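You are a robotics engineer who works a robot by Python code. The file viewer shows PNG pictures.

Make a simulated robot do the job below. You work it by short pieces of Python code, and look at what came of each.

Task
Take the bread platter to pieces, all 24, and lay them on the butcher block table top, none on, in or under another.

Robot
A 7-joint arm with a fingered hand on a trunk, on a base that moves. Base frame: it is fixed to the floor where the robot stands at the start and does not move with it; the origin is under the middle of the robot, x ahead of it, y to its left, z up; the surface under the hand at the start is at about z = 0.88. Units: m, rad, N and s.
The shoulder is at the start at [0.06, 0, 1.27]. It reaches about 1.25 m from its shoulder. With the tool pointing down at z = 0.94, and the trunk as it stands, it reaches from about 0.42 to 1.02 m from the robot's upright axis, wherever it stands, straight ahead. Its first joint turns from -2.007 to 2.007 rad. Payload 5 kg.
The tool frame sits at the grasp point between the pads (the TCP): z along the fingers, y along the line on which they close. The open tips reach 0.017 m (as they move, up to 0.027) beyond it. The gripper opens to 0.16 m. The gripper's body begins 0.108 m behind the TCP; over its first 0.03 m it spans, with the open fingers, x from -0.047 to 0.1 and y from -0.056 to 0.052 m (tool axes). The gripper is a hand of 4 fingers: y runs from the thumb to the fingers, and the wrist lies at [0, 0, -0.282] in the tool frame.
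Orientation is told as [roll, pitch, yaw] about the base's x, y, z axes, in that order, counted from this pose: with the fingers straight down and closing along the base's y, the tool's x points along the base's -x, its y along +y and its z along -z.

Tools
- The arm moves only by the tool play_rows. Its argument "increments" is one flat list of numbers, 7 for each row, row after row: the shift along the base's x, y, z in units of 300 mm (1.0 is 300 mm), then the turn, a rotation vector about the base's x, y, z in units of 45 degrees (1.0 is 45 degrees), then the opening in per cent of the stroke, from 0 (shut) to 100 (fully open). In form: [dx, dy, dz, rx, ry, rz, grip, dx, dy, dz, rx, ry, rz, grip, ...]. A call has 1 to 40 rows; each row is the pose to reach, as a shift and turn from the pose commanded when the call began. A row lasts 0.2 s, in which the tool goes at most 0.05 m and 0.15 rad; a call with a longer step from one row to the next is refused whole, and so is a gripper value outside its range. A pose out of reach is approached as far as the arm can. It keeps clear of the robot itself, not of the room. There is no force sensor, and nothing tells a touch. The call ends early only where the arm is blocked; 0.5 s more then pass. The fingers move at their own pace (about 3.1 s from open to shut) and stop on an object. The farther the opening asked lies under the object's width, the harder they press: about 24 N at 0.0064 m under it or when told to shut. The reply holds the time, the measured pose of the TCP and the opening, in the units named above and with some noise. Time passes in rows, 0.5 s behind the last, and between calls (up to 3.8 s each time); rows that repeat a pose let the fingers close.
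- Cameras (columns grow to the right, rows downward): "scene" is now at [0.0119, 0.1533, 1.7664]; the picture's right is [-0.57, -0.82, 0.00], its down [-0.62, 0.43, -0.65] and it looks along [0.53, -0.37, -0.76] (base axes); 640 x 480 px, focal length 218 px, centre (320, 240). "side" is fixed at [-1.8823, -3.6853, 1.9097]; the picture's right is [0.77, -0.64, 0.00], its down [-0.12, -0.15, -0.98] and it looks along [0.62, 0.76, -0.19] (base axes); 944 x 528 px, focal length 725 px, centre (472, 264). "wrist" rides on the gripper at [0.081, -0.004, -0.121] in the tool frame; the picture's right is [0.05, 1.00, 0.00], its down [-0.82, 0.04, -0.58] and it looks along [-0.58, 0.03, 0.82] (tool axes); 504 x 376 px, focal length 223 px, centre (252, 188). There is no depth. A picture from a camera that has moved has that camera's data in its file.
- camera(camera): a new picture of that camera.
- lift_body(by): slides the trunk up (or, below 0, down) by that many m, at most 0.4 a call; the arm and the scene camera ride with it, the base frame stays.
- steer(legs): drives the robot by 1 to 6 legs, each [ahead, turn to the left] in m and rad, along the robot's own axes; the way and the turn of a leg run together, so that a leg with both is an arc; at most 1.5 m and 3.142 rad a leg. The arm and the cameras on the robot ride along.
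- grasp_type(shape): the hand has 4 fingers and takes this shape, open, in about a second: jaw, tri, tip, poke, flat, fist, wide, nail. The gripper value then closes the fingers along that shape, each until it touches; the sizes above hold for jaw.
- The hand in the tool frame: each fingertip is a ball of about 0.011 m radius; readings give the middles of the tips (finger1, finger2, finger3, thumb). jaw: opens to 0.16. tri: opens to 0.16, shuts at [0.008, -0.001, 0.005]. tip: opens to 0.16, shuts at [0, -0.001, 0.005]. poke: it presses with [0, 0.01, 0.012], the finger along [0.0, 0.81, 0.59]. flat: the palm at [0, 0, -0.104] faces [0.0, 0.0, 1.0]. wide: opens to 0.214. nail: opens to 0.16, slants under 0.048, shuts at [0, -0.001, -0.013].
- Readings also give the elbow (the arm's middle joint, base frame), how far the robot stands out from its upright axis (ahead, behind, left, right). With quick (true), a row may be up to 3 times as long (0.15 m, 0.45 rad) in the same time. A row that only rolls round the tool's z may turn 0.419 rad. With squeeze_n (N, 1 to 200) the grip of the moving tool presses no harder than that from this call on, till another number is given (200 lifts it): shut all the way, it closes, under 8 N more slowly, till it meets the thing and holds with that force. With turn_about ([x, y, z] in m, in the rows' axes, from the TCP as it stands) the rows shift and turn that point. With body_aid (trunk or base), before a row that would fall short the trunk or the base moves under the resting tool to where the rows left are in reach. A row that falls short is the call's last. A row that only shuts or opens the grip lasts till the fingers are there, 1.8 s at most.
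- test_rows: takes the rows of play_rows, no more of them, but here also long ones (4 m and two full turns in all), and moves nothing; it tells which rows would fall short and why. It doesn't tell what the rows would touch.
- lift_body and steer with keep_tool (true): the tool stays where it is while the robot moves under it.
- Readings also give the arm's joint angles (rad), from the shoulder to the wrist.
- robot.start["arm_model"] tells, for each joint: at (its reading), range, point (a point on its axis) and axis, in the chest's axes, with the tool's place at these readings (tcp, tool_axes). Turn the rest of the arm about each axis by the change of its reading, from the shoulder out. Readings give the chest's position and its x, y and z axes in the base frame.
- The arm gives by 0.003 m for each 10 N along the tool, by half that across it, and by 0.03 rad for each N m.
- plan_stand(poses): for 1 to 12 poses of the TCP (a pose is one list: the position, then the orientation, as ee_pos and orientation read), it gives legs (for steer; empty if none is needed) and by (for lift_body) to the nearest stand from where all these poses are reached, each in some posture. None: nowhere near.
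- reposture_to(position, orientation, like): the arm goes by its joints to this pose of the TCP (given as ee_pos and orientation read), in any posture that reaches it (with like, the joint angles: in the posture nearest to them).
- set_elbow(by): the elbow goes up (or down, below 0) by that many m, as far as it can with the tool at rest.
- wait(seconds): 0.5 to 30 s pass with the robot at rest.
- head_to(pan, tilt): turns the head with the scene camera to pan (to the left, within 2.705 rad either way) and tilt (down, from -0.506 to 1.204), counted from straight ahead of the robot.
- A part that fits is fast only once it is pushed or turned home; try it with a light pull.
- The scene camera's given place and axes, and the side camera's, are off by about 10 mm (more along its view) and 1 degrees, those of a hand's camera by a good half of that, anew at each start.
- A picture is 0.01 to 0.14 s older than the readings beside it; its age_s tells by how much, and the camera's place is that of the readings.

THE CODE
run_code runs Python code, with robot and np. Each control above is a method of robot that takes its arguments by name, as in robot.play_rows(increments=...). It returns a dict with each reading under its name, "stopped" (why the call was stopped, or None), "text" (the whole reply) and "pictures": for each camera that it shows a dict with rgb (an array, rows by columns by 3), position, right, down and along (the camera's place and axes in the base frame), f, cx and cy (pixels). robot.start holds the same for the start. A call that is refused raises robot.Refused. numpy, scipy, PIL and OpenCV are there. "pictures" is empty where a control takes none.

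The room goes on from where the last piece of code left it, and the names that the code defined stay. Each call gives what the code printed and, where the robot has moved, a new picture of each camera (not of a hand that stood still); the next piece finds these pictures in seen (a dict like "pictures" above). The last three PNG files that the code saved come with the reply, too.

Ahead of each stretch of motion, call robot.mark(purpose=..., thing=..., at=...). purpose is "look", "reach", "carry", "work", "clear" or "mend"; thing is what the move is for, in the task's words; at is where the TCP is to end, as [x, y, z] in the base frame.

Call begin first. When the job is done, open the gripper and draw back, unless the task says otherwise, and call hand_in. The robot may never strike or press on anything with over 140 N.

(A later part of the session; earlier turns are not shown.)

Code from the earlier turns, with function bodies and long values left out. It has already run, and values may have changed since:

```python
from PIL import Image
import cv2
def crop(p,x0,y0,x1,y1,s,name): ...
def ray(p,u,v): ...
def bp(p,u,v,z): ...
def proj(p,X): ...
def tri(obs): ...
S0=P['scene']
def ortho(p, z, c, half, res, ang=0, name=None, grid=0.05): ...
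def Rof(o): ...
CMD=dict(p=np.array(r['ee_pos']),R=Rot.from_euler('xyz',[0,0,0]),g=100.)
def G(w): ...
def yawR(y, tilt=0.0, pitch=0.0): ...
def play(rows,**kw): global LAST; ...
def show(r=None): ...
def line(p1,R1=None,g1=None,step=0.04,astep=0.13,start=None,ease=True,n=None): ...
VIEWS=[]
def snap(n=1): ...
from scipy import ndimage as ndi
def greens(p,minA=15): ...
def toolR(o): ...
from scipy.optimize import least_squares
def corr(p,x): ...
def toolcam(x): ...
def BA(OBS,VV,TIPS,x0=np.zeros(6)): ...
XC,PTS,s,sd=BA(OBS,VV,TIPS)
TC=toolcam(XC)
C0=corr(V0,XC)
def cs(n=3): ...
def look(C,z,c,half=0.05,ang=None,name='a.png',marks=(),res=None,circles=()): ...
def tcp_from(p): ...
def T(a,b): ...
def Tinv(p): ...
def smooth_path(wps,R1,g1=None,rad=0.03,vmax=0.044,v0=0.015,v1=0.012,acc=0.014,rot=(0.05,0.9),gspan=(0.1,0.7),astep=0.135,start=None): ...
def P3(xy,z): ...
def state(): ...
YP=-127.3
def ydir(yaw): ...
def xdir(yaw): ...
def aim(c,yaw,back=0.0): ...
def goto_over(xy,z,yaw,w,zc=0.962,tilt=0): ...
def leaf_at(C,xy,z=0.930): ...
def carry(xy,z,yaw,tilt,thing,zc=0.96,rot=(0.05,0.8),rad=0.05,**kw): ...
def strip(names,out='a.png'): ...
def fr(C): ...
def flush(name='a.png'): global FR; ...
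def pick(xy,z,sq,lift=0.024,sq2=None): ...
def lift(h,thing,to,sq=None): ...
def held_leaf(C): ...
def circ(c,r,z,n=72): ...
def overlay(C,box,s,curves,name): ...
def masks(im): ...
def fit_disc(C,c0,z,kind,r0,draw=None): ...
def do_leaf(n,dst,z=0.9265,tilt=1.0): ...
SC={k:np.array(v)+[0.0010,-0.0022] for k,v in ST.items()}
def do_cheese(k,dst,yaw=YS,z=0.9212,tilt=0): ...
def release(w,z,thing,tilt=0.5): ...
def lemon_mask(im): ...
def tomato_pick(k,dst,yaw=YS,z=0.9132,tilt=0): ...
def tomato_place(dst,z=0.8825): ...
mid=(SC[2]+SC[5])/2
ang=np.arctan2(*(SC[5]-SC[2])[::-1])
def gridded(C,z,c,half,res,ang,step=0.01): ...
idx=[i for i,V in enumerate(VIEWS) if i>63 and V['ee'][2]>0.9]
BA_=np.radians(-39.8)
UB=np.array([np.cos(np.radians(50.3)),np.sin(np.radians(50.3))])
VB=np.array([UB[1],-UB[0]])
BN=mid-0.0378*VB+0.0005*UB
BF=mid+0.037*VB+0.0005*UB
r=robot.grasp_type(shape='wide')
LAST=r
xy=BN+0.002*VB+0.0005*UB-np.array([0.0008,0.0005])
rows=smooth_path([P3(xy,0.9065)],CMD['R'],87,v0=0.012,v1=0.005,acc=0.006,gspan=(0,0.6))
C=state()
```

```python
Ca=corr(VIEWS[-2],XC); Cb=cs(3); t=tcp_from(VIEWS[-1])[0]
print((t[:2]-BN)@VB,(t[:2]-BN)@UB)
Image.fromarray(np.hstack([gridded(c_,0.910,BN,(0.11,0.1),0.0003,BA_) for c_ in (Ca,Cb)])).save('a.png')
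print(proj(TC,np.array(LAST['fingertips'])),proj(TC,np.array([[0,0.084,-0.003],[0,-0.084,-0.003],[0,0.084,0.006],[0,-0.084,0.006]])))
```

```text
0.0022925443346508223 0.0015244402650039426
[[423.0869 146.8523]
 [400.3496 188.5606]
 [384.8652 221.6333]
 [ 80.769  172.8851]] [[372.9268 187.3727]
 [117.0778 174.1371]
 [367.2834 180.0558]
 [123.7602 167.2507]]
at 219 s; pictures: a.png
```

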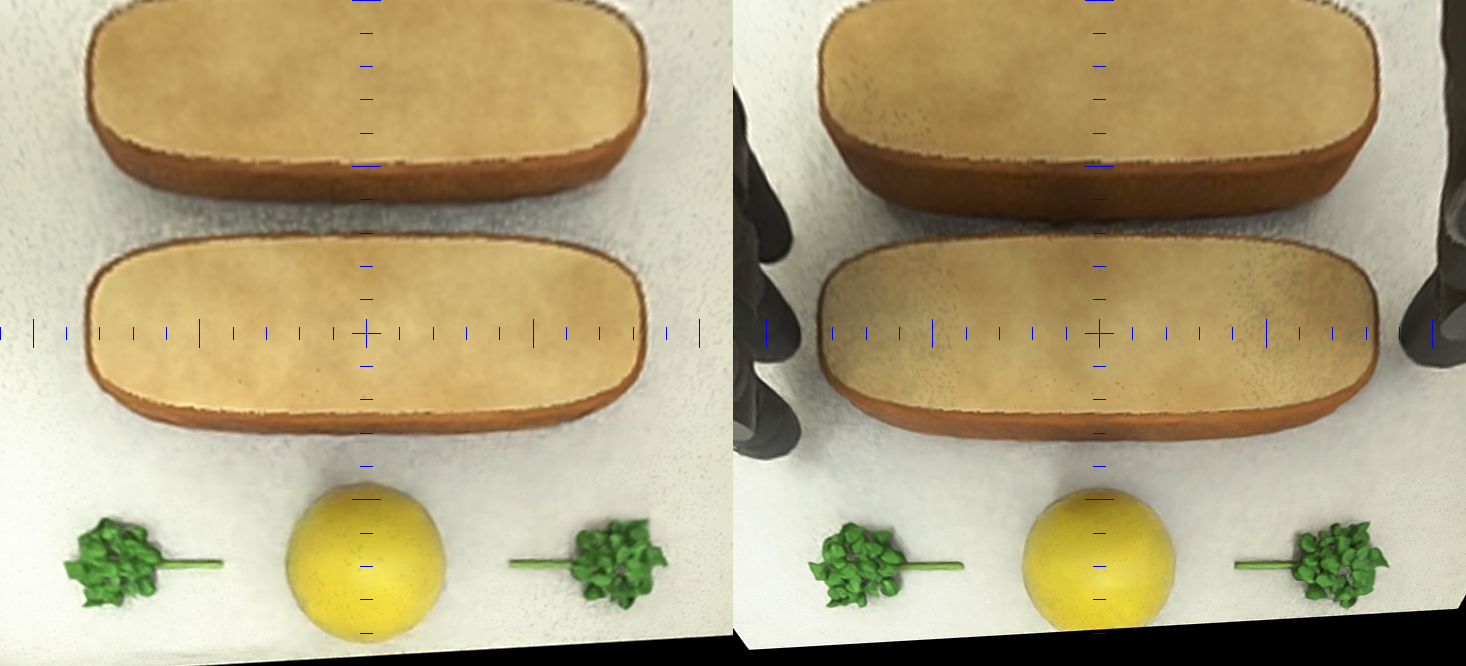

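```python
dst=T(0.375,0.88)
play([(CMD['p'],CMD['R'],0)],squeeze_n=5); C=state(); print(LAST['fingertips']); crop(C,0,0,504,376,2,'a.png')
robot.mark(purpose="carry",thing="near bread",at=[*dst,0.897])
play(line(CMD['p']+[0,0,0.032],step=0.008,ease=False)); C=state(); print(LAST['fingertips']); crop(C,0,0,504,376,2,'b.png')
```

```text
tcp [ 0.8186 -0.1624  0.9073] err [1.6 1.2 0.8] ori [  0.   -0.  -39.7] open 0.1631 idle [0.0297, 0.0878, 0.0061] f [-0.0004, 0.0985, 0.0024] th [-0.0001, -0.0989, 0.0017]
[[0.0297, 0.0878, 0.0061], [-0.0004, 0.0985, 0.0024], [-0.0299, 0.0856, 0.0061], [-0.0001, -0.0989, 0.0017]]
tcp [ 0.8177 -0.1622  0.9377] err [ 0.7  1.3 -0.8] ori [ -0.1  -0.  -39.6] open 0.1477 idle [0.0299, 0.0721, 0.0053] f [0.0002, 0.0964, 0.0034] th [0.0007, -0.1012, 0.0]
[[0.0299, 0.0721, 0.0053], [0.0002, 0.0964, 0.0034], [-0.0293, 0.0713, 0.006], [0.0007, -0.1012, 0.0]]
at 221 s; pictures: scene, wrist, side, a.png, b.png
```

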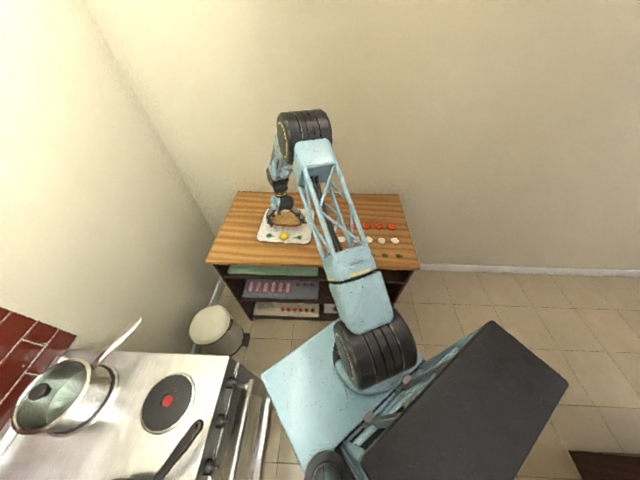

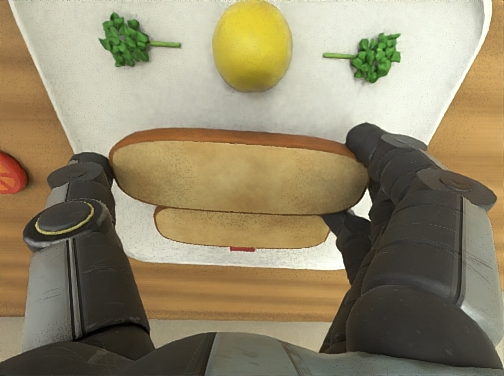

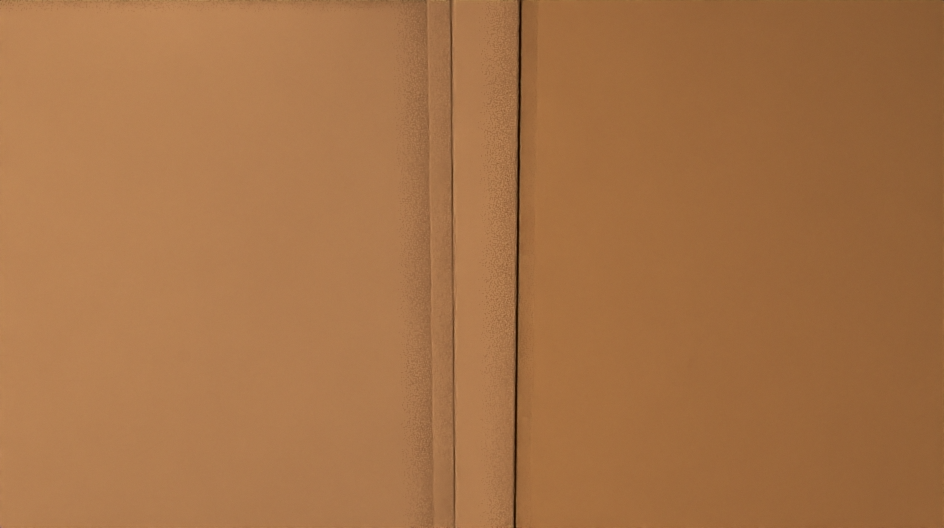

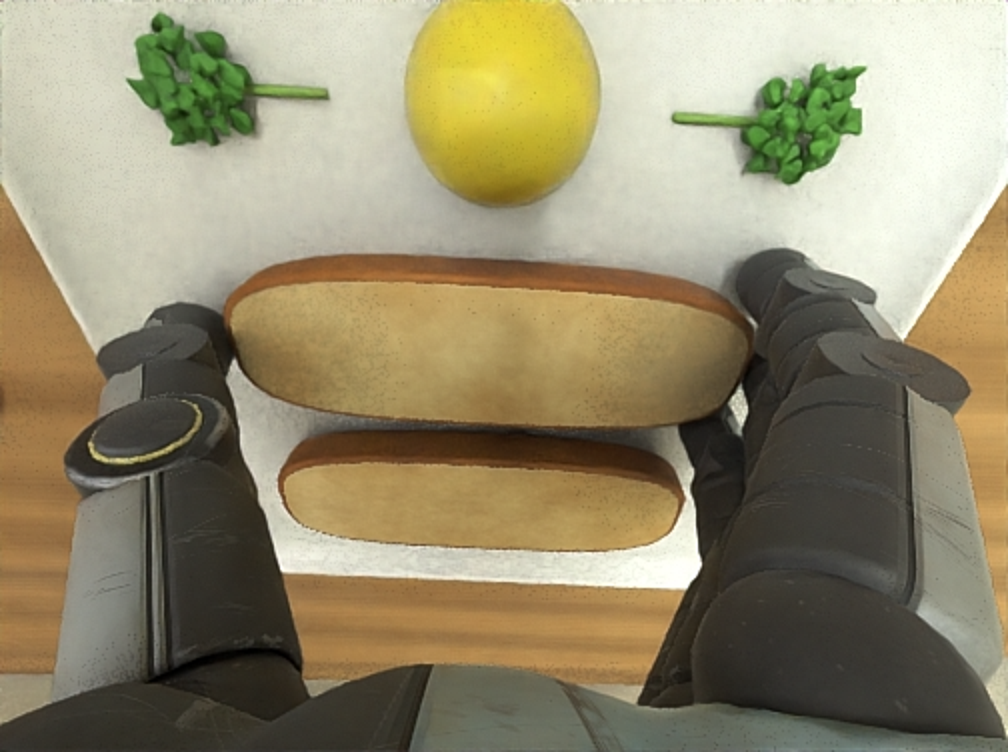

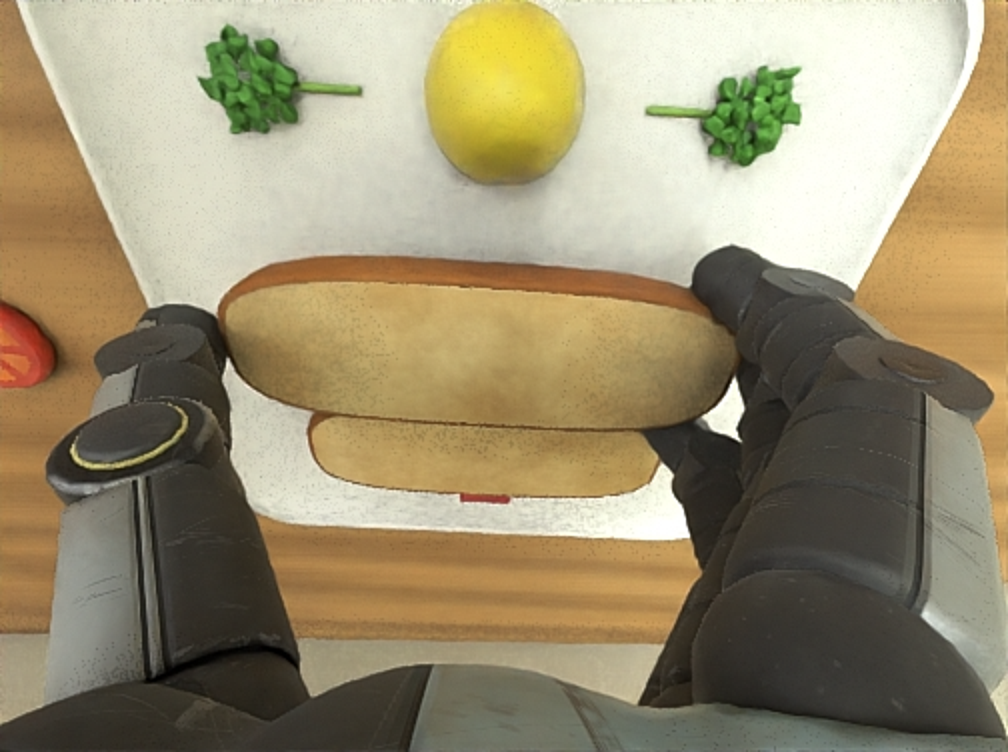

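```python
carry(dst,0.897,-37.3,0,"near bread",zc=0.965,rad=0.04); C=state(); print(LAST['fingertips']); crop(C,0,0,504,376,2,'a.png')
```

```text
tcp [ 0.613  -0.6576  0.9004] err [2.  0.7 3.4] ori [ -0.2  -0.3 -37.4] open 0.1478 idle [0.0302, 0.0707, 0.0068] f [-0.0007, 0.0963, 0.0027] th [0.0003, -0.0999, 0.001]
[[0.0302, 0.0707, 0.0068], [-0.0007, 0.0963, 0.0027], [-0.0304, 0.0707, 0.0063], [0.0003, -0.0999, 0.001]]
at 225 s; pictures: scene, wrist, side, a.png
```

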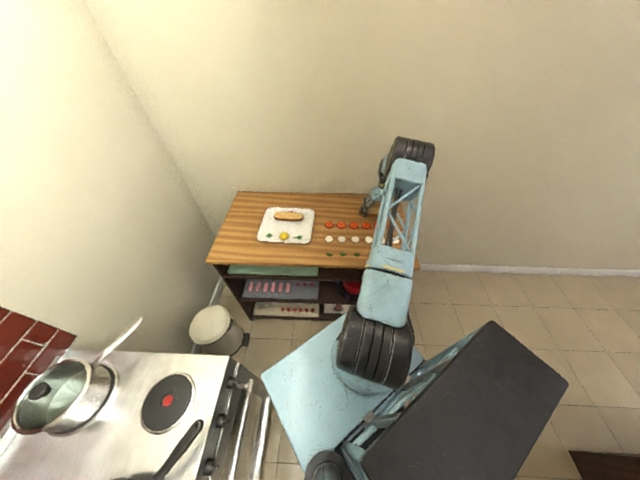

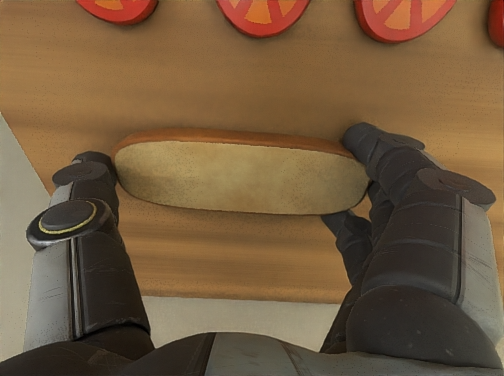

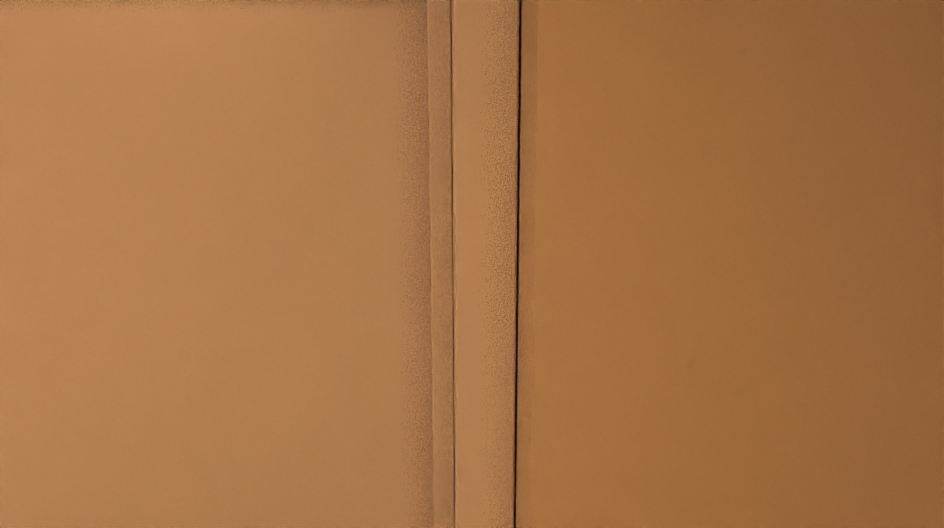

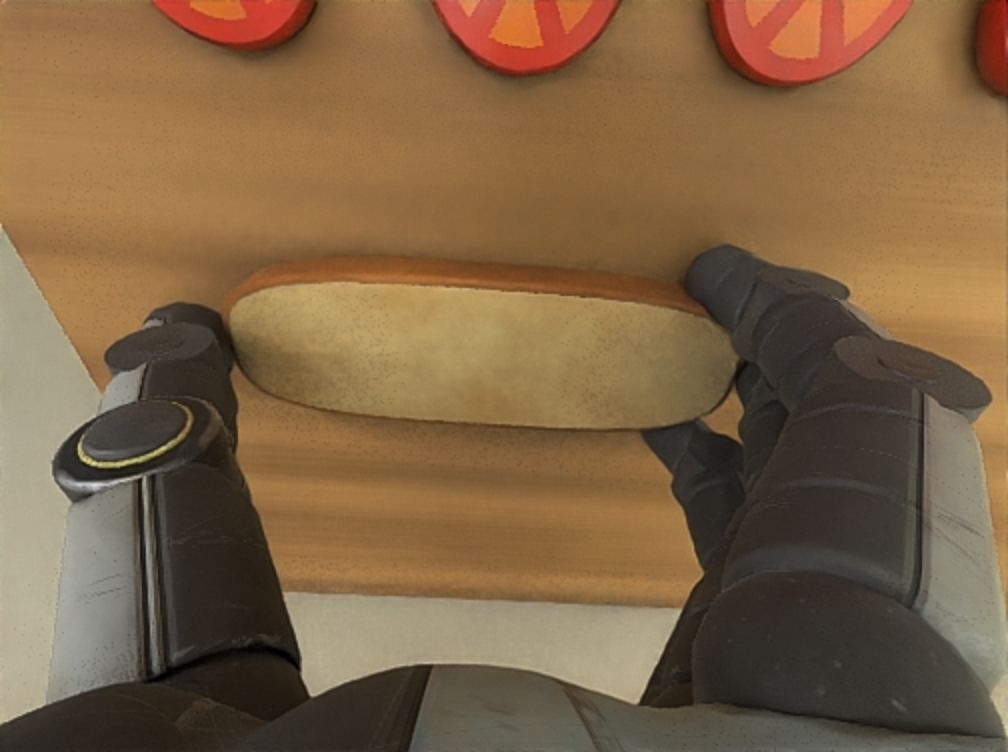

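```python
robot.mark(purpose="clear",thing="near bread",at=[*dst,0.96])
play([(CMD['p'],CMD['R'],89)]); C=state(); print(LAST['fingertips']); fr(C)
assert LAST['opening']>0.18
xy=BF+0.0025*VB
robot.mark(purpose="reach",thing="far bread",at=[*xy,0.905])
rows=smooth_path([P3(CMD['p'],0.975),P3(xy,0.975),P3(xy,0.955)],yawR(-129.7),38,rad=0.035,rot=(0.1,0.95),gspan=(0.1,0.55),v1=0.01); print(len(rows))
play(rows); C=state(); print(LAST['fingertips']); FR=[]
C=cs(3); crop(C,0,0,504,376,2,'a.png')
Image.fromarray(gridded(C,0.910,BF,(0.13,0.1),0.0003,BA_)).save('b.png')
```

```text
tcp [ 0.612  -0.6571  0.8975] err [1.  1.1 0.5] ori [ -0.1  -0.2 -37.4] open 0.1894 idle [0.0298, 0.1058, -0.0027] f [0.0007, 0.1091, -0.0058] th [0.0003, -0.1084, -0.0064]
[[0.0298, 0.1058, -0.0027], [0.0007, 0.1091, -0.0058], [-0.0305, 0.1061, -0.0027], [0.0003, -0.1084, -0.0064]]
17
tcp [ 0.8753 -0.2118  0.9555] err [-0.1 -0.3  0.5] ori [  -0.    -0.3 -129.3] open 0.0821 idle [0.0296, 0.0508, 0.0059] f [0.0003, 0.0508, 0.007] th [0.0003, -0.0536, 0.0035]
[[0.0296, 0.0508, 0.0059], [0.0003, 0.0508, 0.007], [-0.0301, 0.0509, 0.0057], [0.0003, -0.0536, 0.0035]]
at 232 s; pictures: scene, wrist, side, a.png, b.png
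```

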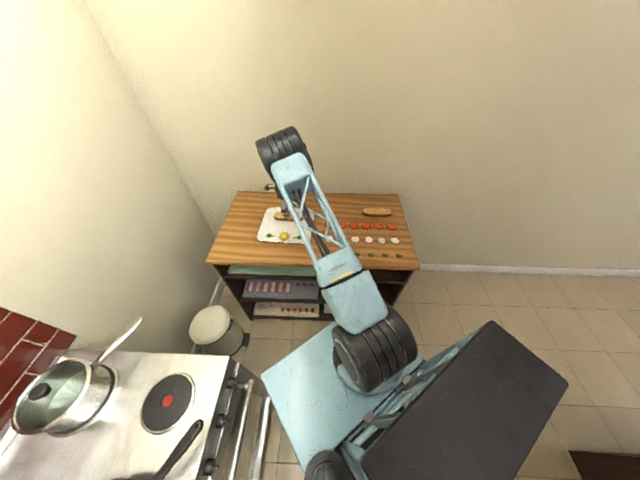

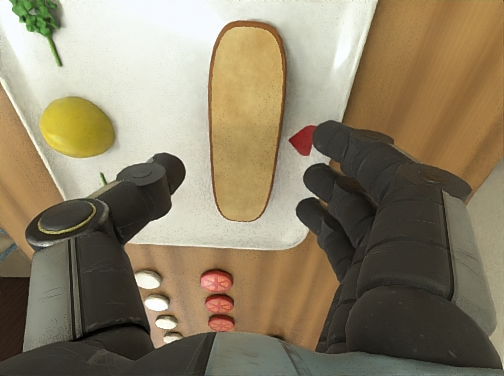

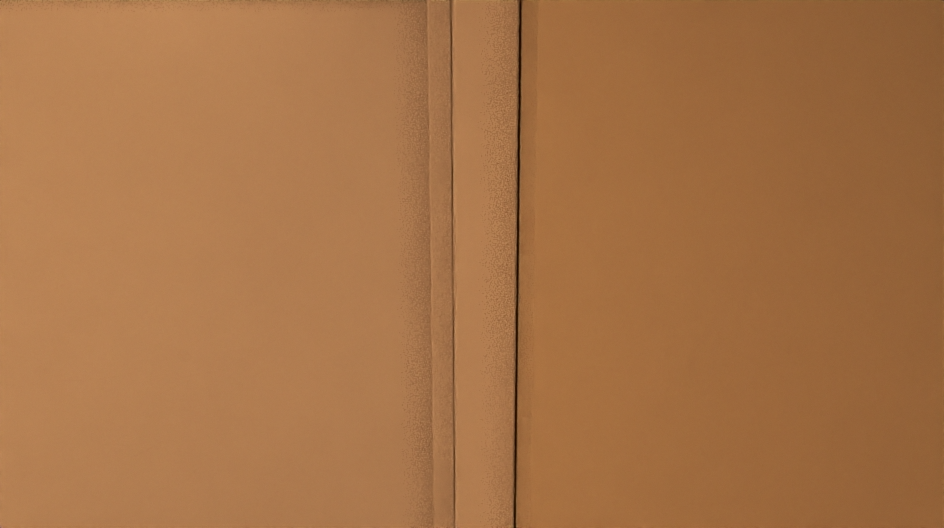

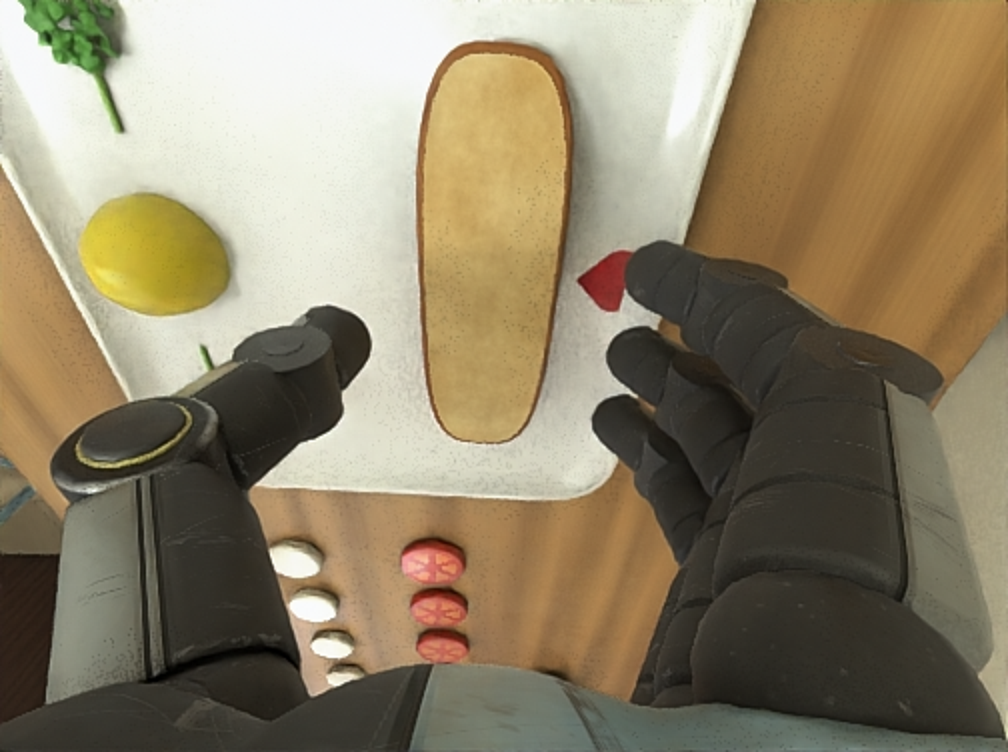

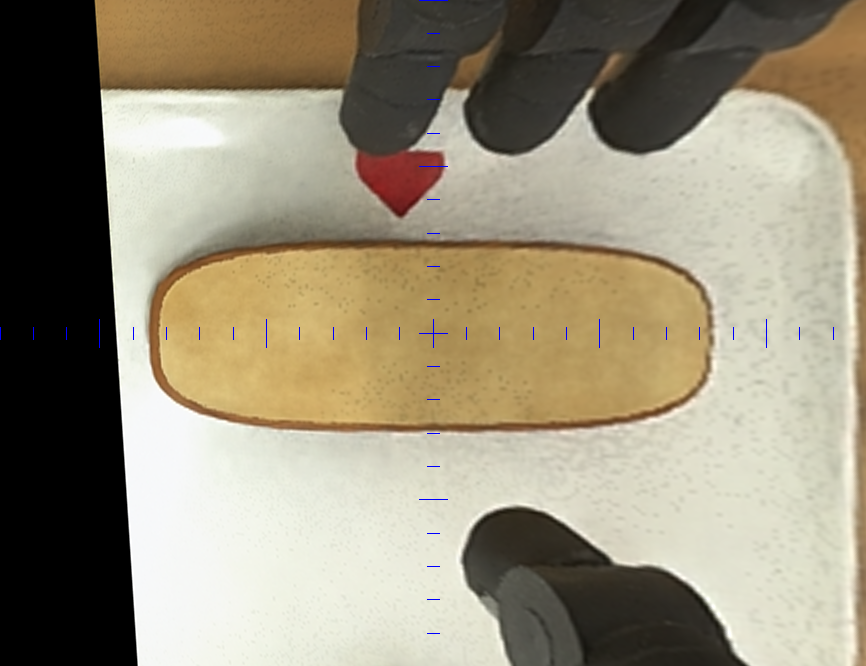

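```python
xy=BF+0.0005*VB
rows=smooth_path([P3(xy,0.9065)],CMD['R'],35,v0=0.012,v1=0.005,acc=0.006,gspan=(0,0.6))
rows+=[(rows[-1][0],rows[-1][1],0)]
play(rows,squeeze_n=5); C=state(); print(LAST['fingertips']); zg=tcp_from(VIEWS[-1])[0][2]
assert 0.048<LAST['opening']<0.064
dst=T(0.375,0.675)
robot.mark(purpose="carry",thing="far bread",at=[*dst,0.899])
play(line(CMD['p']+[0,0,0.03],step=0.01,ease=False)); C=state(); print(LAST['fingertips']); crop(C,0,0,504,376,2,'b.png')
```

```text
tcp [ 0.8748 -0.2103  0.9065] err [ 1. -0.  0.] ori [  -0.1   -0.3 -129.7] open 0.0553 idle [0.0301, 0.038, 0.0061] f [-0.0001, 0.0377, 0.0063] th [-0.0003, -0.0403, 0.004]
[[0.0301, 0.038, 0.0061], [-0.0001, 0.0377, 0.0063], [-0.0295, 0.0373, 0.0058], [-0.0003, -0.0403, 0.004]]
tcp [ 0.8751 -0.2104  0.9351] err [ 1.2 -0.1 -1.4] ori [   0.    -0.2 -129.8] open 0.0549 idle [0.0301, 0.038, 0.0061] f [-0.0001, 0.0377, 0.0063] th [-0.0003, -0.0403, 0.004]
[[0.0301, 0.038, 0.0061], [-0.0001, 0.0377, 0.0063], [-0.0295, 0.0373, 0.0058], [-0.0003, -0.0403, 0.004]]
at 235 s; pictures: scene, wrist, side, b.png
```

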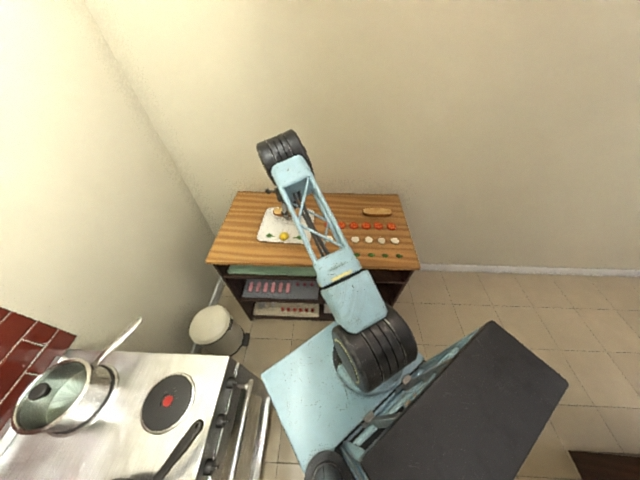

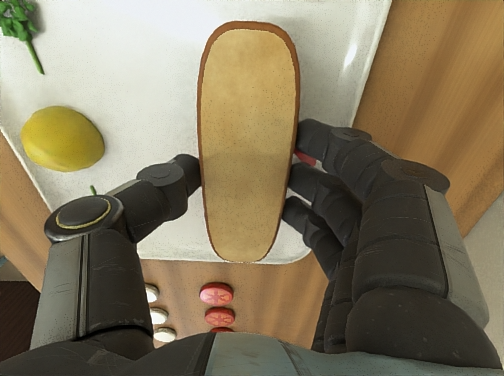

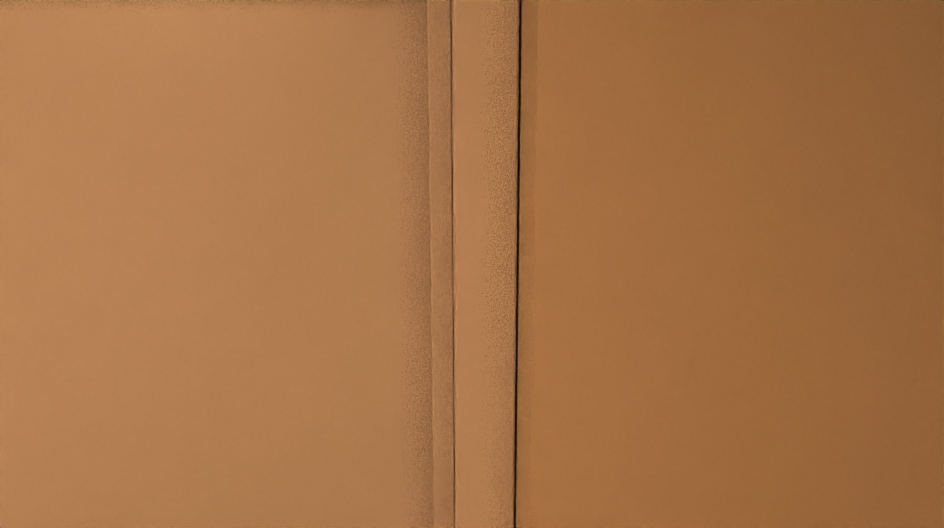

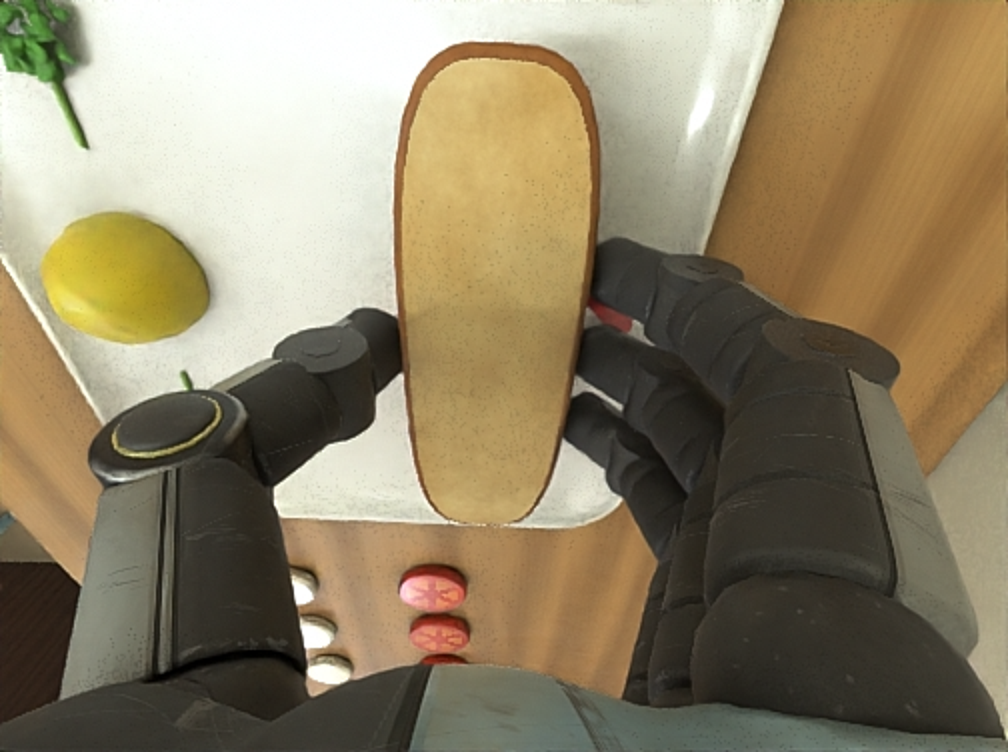

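```python
carry(dst,0.899,YP,0,"far bread",zc=0.955,rad=0.035); C=state(); fr(C)
robot.mark(purpose="clear",thing="far bread",at=[*dst,0.96])
play([(CMD['p'],CMD['R'],35)]); C=state(); FR=[]
# lemon fit
def sil(C,c0):
    im=cv2.resize(C['rgb'],None,fx=3,fy=3,interpolation=cv2.INTER_CUBIC); m=lemon_mask(im)
    m=ndi.binary_fill_holes(ndi.binary_opening(m,iterations=2)); lab,n=ndi.label(m)
    u,v=proj(C,[c0[0],c0[1],0.9])*3; k=lab[int(v),int(u)]
    cnt=max(cv2.findContours((lab==k).astype(np.uint8),cv2.RETR_EXTERNAL,cv2.CHAIN_APPROX_NONE)[0],key=len)[:,0,:]
    return ((cnt+.5)/3)[::6]
LC=np.array([0.7622,-0.1199])
vs=[3,7,36,71,len(VIEWS)-7,len(VIEWS)-3]+[i for i,V in enumerate(VIEWS) if abs(np.degrees(V['ori'][2])+39.7)<1 and V['ee'][2]>0.97][-1:]
data=[]
for i in vs:
    Cc=corr(VIEWS[i],XC)
    try:
        s_=sil(Cc,LC); s_=s_[(s_[:,0]>3)&(s_[:,1]>3)]; data.append((Cc,s_))
    except Exception as e: print(i,e)
th,ph=np.meshgrid(np.linspace(0,2*np.pi,60),np.linspace(0,np.pi/2,14))
def lres(x):
    X=np.stack([x[0]+x[2]*np.cos(ph)*np.cos(th),x[1]+x[2]*np.cos(ph)*np.sin(th),0.8855+x[3]*np.sin(ph)],-1).reshape(-1,3);o=[]
    for Cc,s_ in data:
        h=cv2.convexHull(proj(Cc,X).astype(np.float32)); o+=[cv2.pointPolygonTest(h,(float(u),float(v)),True) for u,v in s_]
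    return np.array(o)
s=least_squares(lres,[*LC,0.0265,0.03],diff_step=[3e-4,2e-3,1e-2,1e-2],loss='soft_l1',x_scale=0.001); print(s.x,np.median(np.abs(s.fun)),len(data))
```

```text
tcp [ 0.7374 -0.4962  0.8989] err [ 2.2 -1.1 -0.1] ori [   0.1   -0.1 -127.5] open 0.055 idle [0.0301, 0.038, 0.0061] f [-0.0001, 0.0377, 0.0063] th [-0.0003, -0.0403, 0.004]
tcp [ 0.7375 -0.4962  0.8986] err [ 2.2 -1.  -0.4] ori [   0.2   -0.2 -127.5] open 0.0784 idle [0.0297, 0.0523, 0.0063] f [-0.0001, 0.0527, 0.0061] th [0.0004, -0.0493, 0.0041]
111 index -1848 is out of bounds for axis 0 with size 1128
[ 0.762  -0.1178  0.0236  0.032 ] 1.4629490291147744 6
at 240 s; pictures: scene, wrist, side
```

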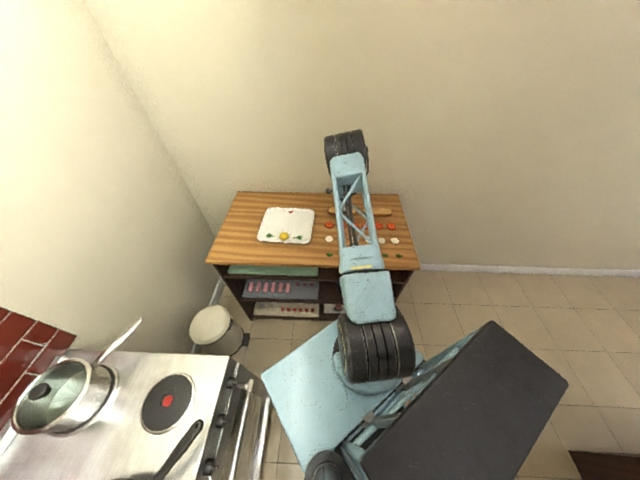

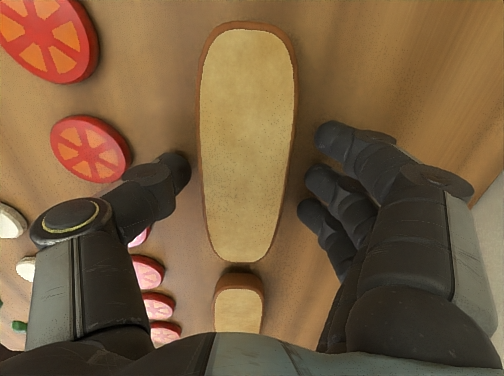

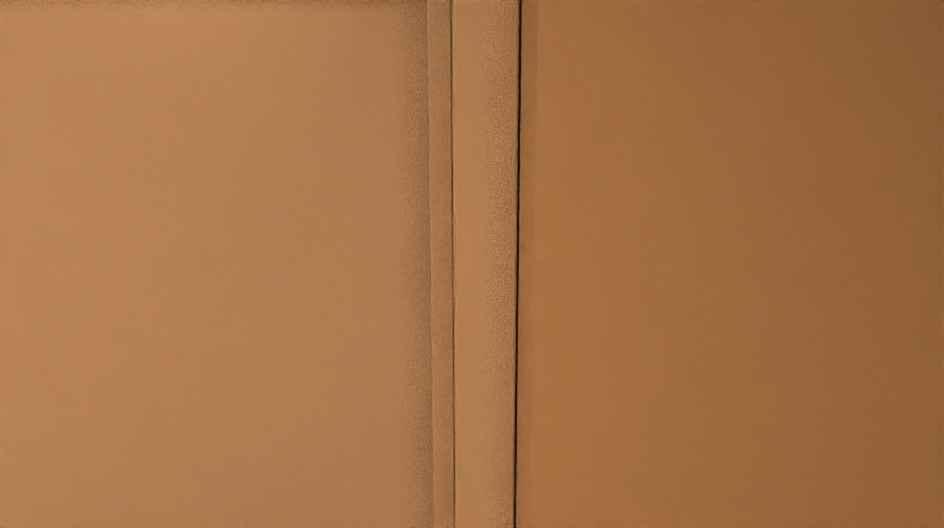

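```python
YL=-55
xy=aim(LC,YL)
robot.mark(purpose="reach",thing="lemon half",at=[*xy,0.904])
rows=smooth_path([P3(CMD['p'],0.97),P3(xy,0.97),P3(xy,0.945)],yawR(YL),31.5,rad=0.035,rot=(0.1,0.92),gspan=(0.2,0.7),v1=0.01); print(len(rows))
play(rows); C=state(); print(LAST['fingertips'])
C=cs(3); crop(C,0,0,504,376,2,'a.png'); t=tcp_from(VIEWS[-1])[0]
look(C,0.888,LC,half=0.09,marks=[t],circles=[(LC,0.0265)],name='b.png');
```

```text
14
tcp [ 0.7636 -0.1186  0.9451] err [0.4 0.6 0.1] ori [ -0.1  -0.1 -55.2] open 0.0689 idle [0.0304, 0.0453, 0.0061] f [0.0002, 0.0452, 0.0064] th [0.0004, -0.0471, 0.0044]
[[0.0304, 0.0453, 0.0061], [0.0002, 0.0452, 0.0064], [-0.0299, 0.045, 0.0054], [0.0004, -0.0471, 0.0044]]
at 243 s; pictures: scene, wrist, side, a.png, b.png
```

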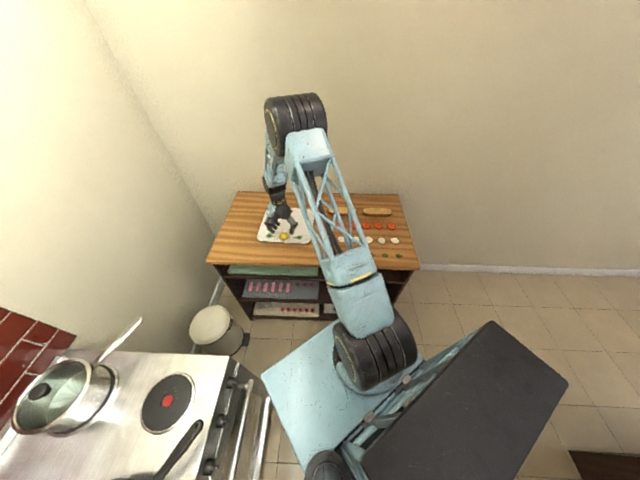

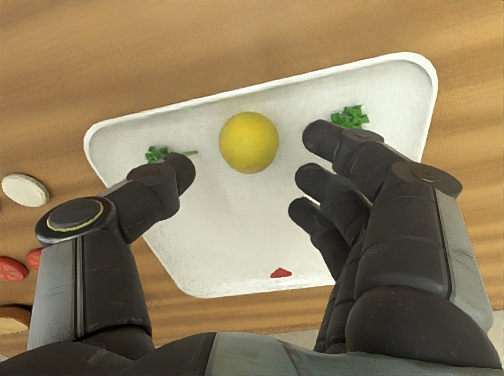

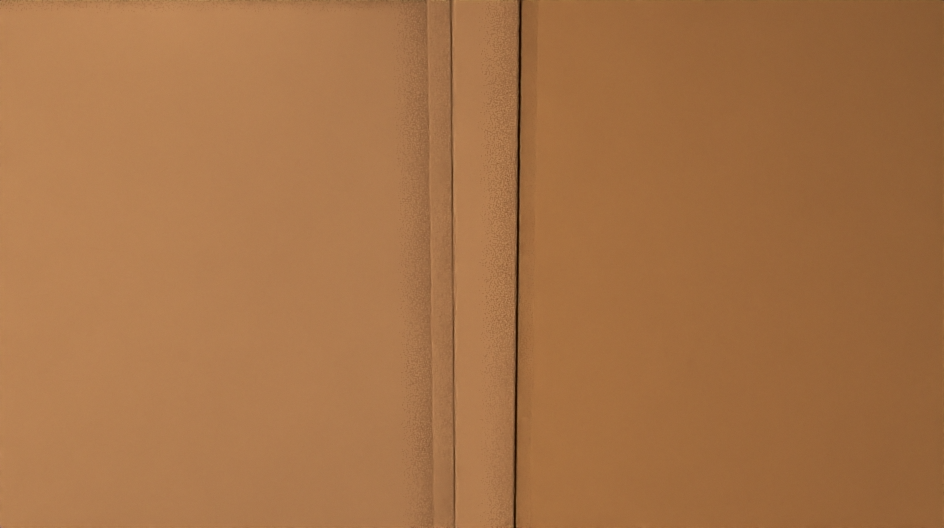

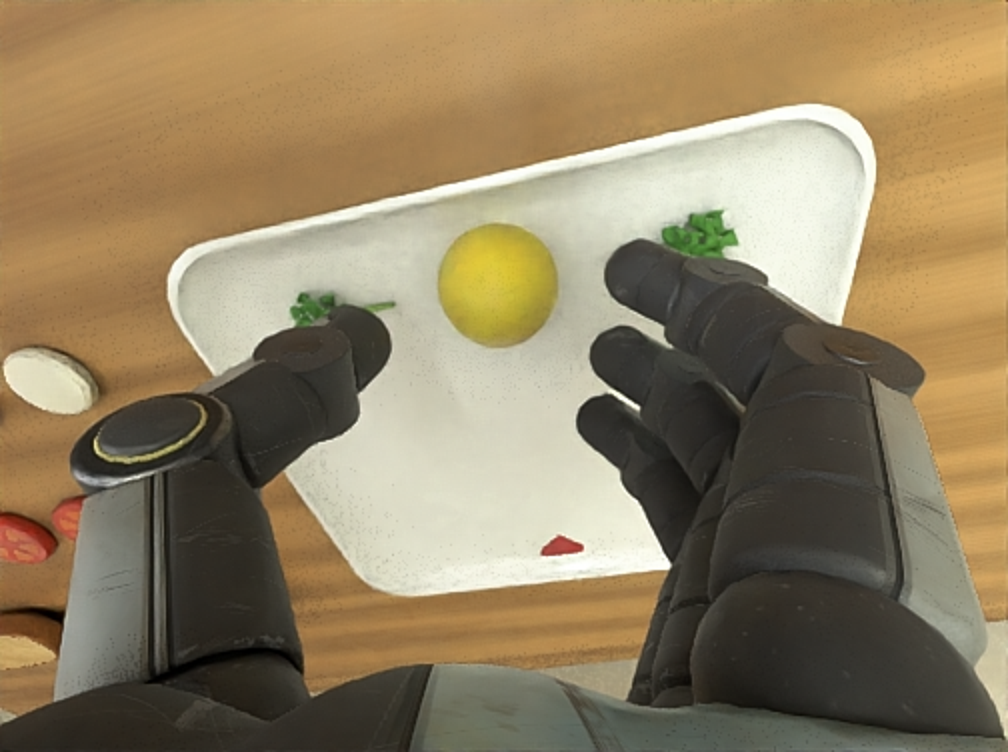

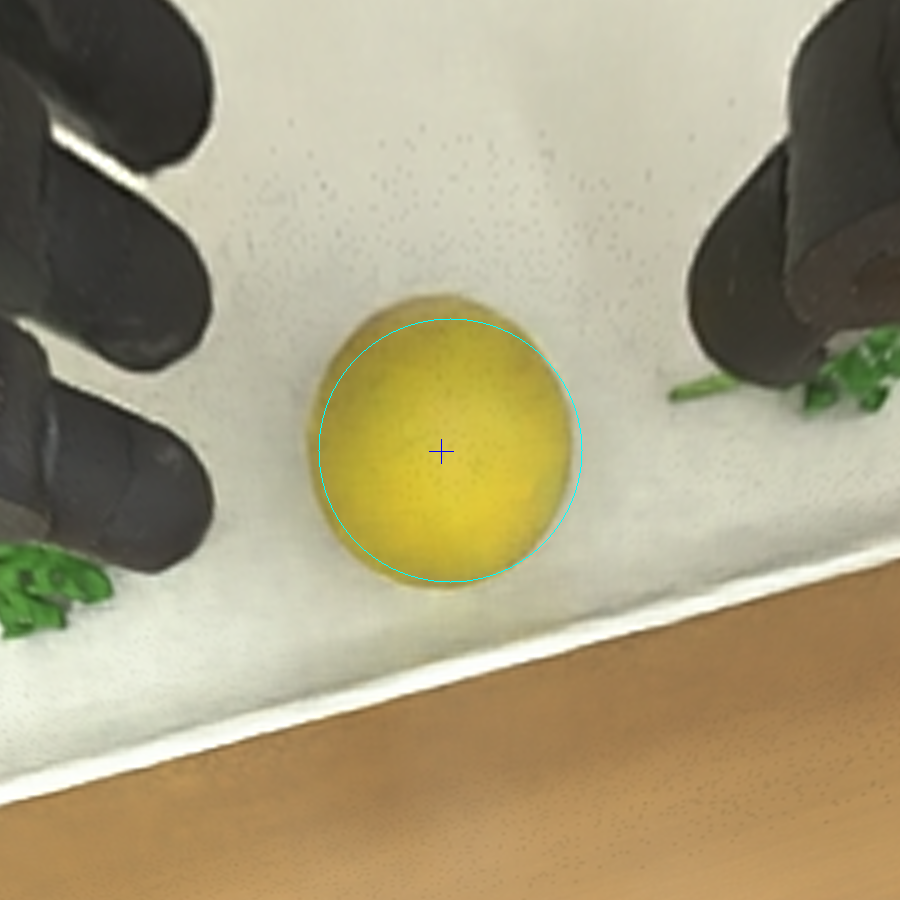

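```python
xy=CMD['p'][:2]+0.0013*ydir(YL)
rows=smooth_path([P3(xy,0.904)],CMD['R'],30.5,v0=0.012,v1=0.004,acc=0.006,gspan=(0,0.6))
rows=[(p,R_,31.5) for p,R_,g in rows]
rows+=[(rows[-1][0],rows[-1][1],0)]
play(rows,squeeze_n=4); C=state(); print(LAST['fingertips']); crop(C,0,0,504,376,2,'a.png')
assert 0.025<LAST['opening']<0.058
dst=T(0.075,0.125)
robot.mark(purpose="carry",thing="lemon half",at=[*dst,0.897])
play(line(CMD['p']+[0,0,0.024],step=0.008,ease=False)); C=state(); print(LAST['fingertips']); crop(C,0,0,504,376,2,'b.png')
```

```text
tcp [ 0.7659 -0.1199  0.9059] err [ 1.6 -1.5  1.9] ori [  0.1  -0.1 -55.2] open 0.0574 idle [0.0303, 0.0387, 0.0065] f [0.0008, 0.0384, 0.0061] th [0.0001, -0.0422, 0.0037]
[[0.0303, 0.0387, 0.0065], [0.0008, 0.0384, 0.0061], [-0.0302, 0.0388, 0.0058], [0.0001, -0.0422, 0.0037]]
tcp [ 0.7645 -0.1183  0.9278] err [ 0.2  0.2 -0.2] ori [ -0.   -0.1 -55.3] open 0.0252 idle [0.0298, 0.0244, 0.006] f [-0.0004, 0.0236, 0.0062] th [0.0003, -0.0247, 0.0041]
[[0.0298, 0.0244, 0.006], [-0.0004, 0.0236, 0.0062], [-0.0305, 0.0217, 0.0057], [0.0003, -0.0247, 0.0041]]
at 246 s; pictures: scene, wrist, side, a.png, b.png
```

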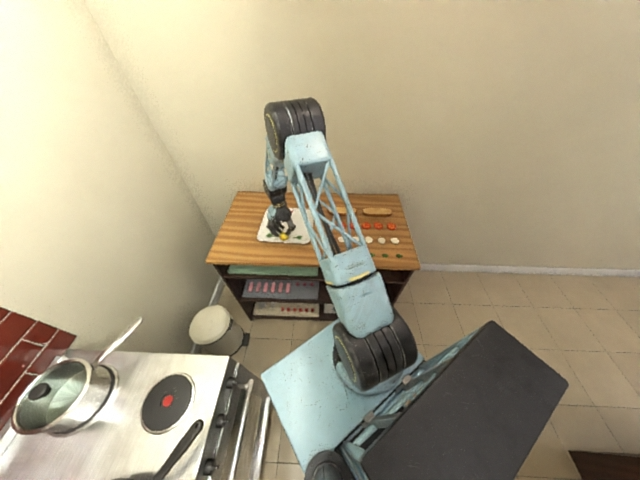

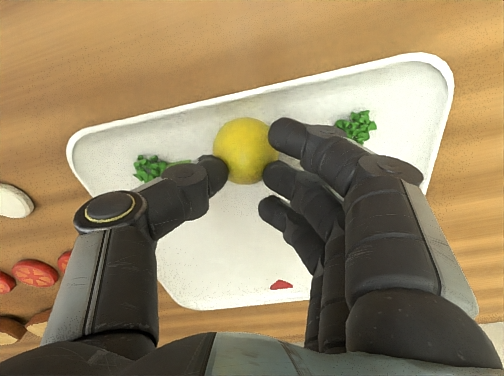

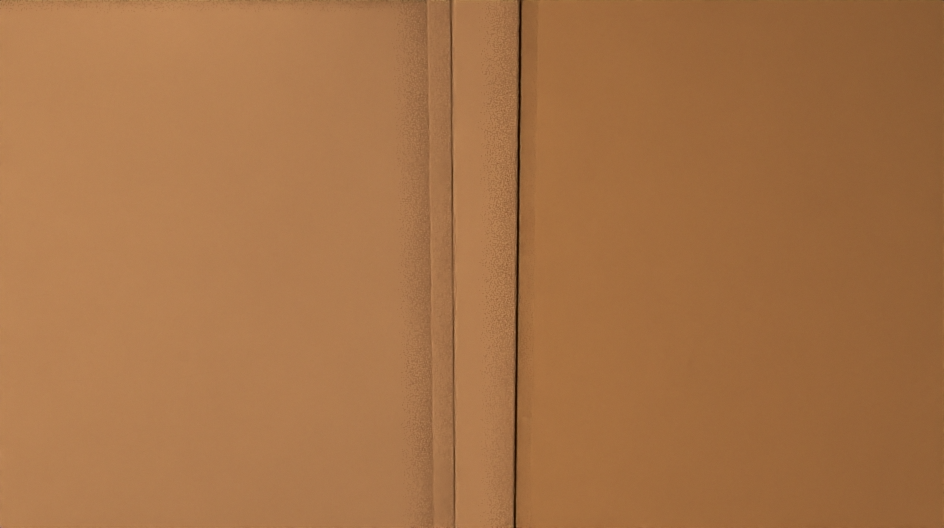

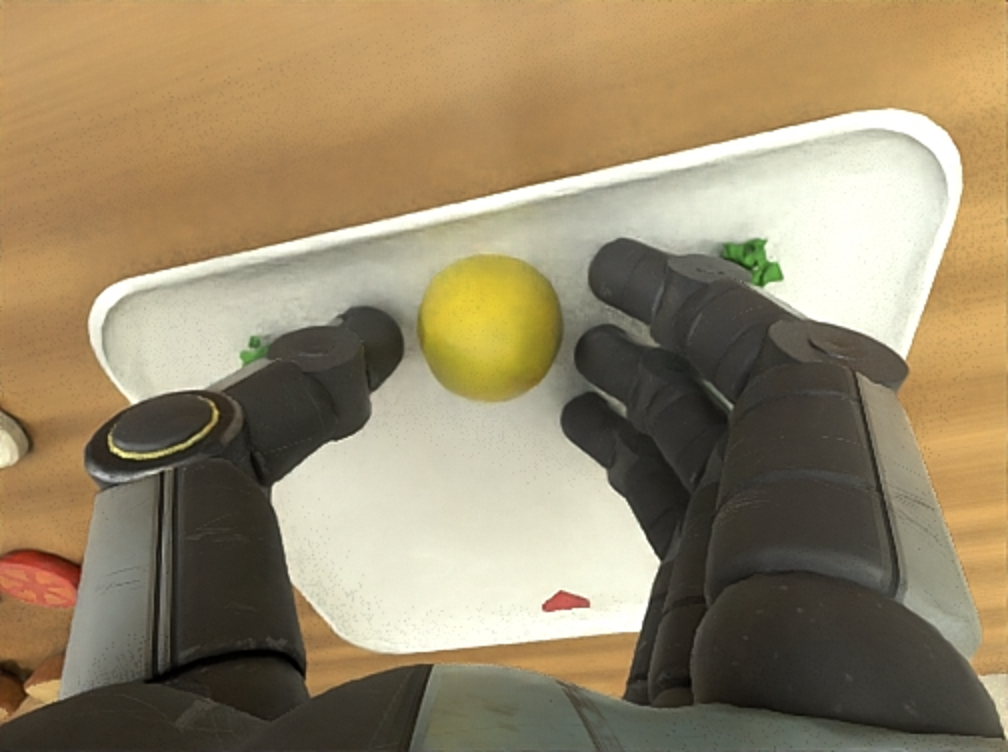

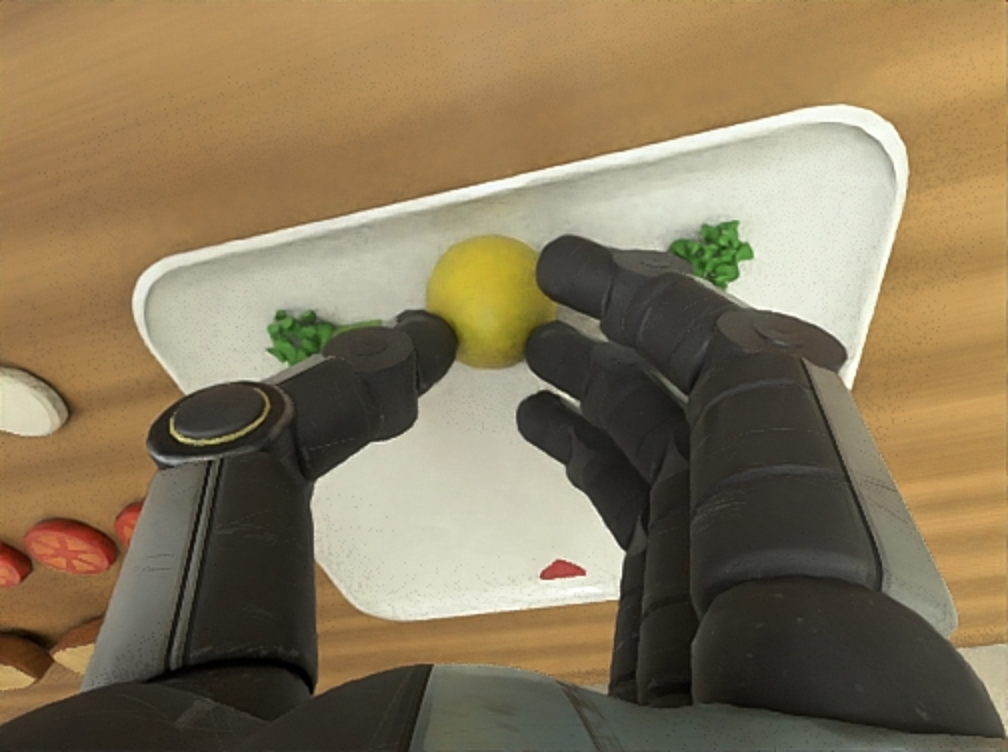

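```python
robot.mark(purpose="mend",thing="lemon half",at=[*xy,0.9065])
p0=CMD['p'].copy()
rows=[(p0,CMD['R'],28.5),(P3(xy,0.919),CMD['R'],28.5),(P3(xy,0.911),CMD['R'],28.5),(P3(xy,0.9075),CMD['R'],28.5),(P3(xy,0.9063),CMD['R'],28.5)]
play(rows,squeeze_n=8); C=state(); print(LAST['fingertips']); crop(C,0,0,504,376,2,'a.png')
play([(CMD['p'],CMD['R'],0)],squeeze_n=5); C=state(); print(LAST['fingertips']); crop(C,0,0,504,376,2,'b.png')
```

```text
tcp [ 0.7655 -0.118   0.907 ] err [1.2 0.5 0.7] ori [ -0.1  -0.  -55.2] open 0.0602 idle [0.0299, 0.0404, 0.0057] f [0.0001, 0.0393, 0.0054] th [0.0004, -0.0429, 0.0042]
[[0.0299, 0.0404, 0.0057], [0.0001, 0.0393, 0.0054], [-0.0304, 0.0397, 0.0052], [0.0004, -0.0429, 0.0042]]
tcp [ 0.7655 -0.118   0.9075] err [1.2 0.5 1.2] ori [ -0.   -0.  -55.2] open 0.0406 idle [0.0303, 0.0251, 0.0062] f [-0.0001, 0.0348, 0.0057] th [-0.0001, -0.0366, 0.0041]
[[0.0303, 0.0251, 0.0062], [-0.0001, 0.0348, 0.0057], [-0.0314, 0.0238, 0.0062], [-0.0001, -0.0366, 0.0041]]
at 250 s; pictures: scene, wrist, side, a.png, b.png
```

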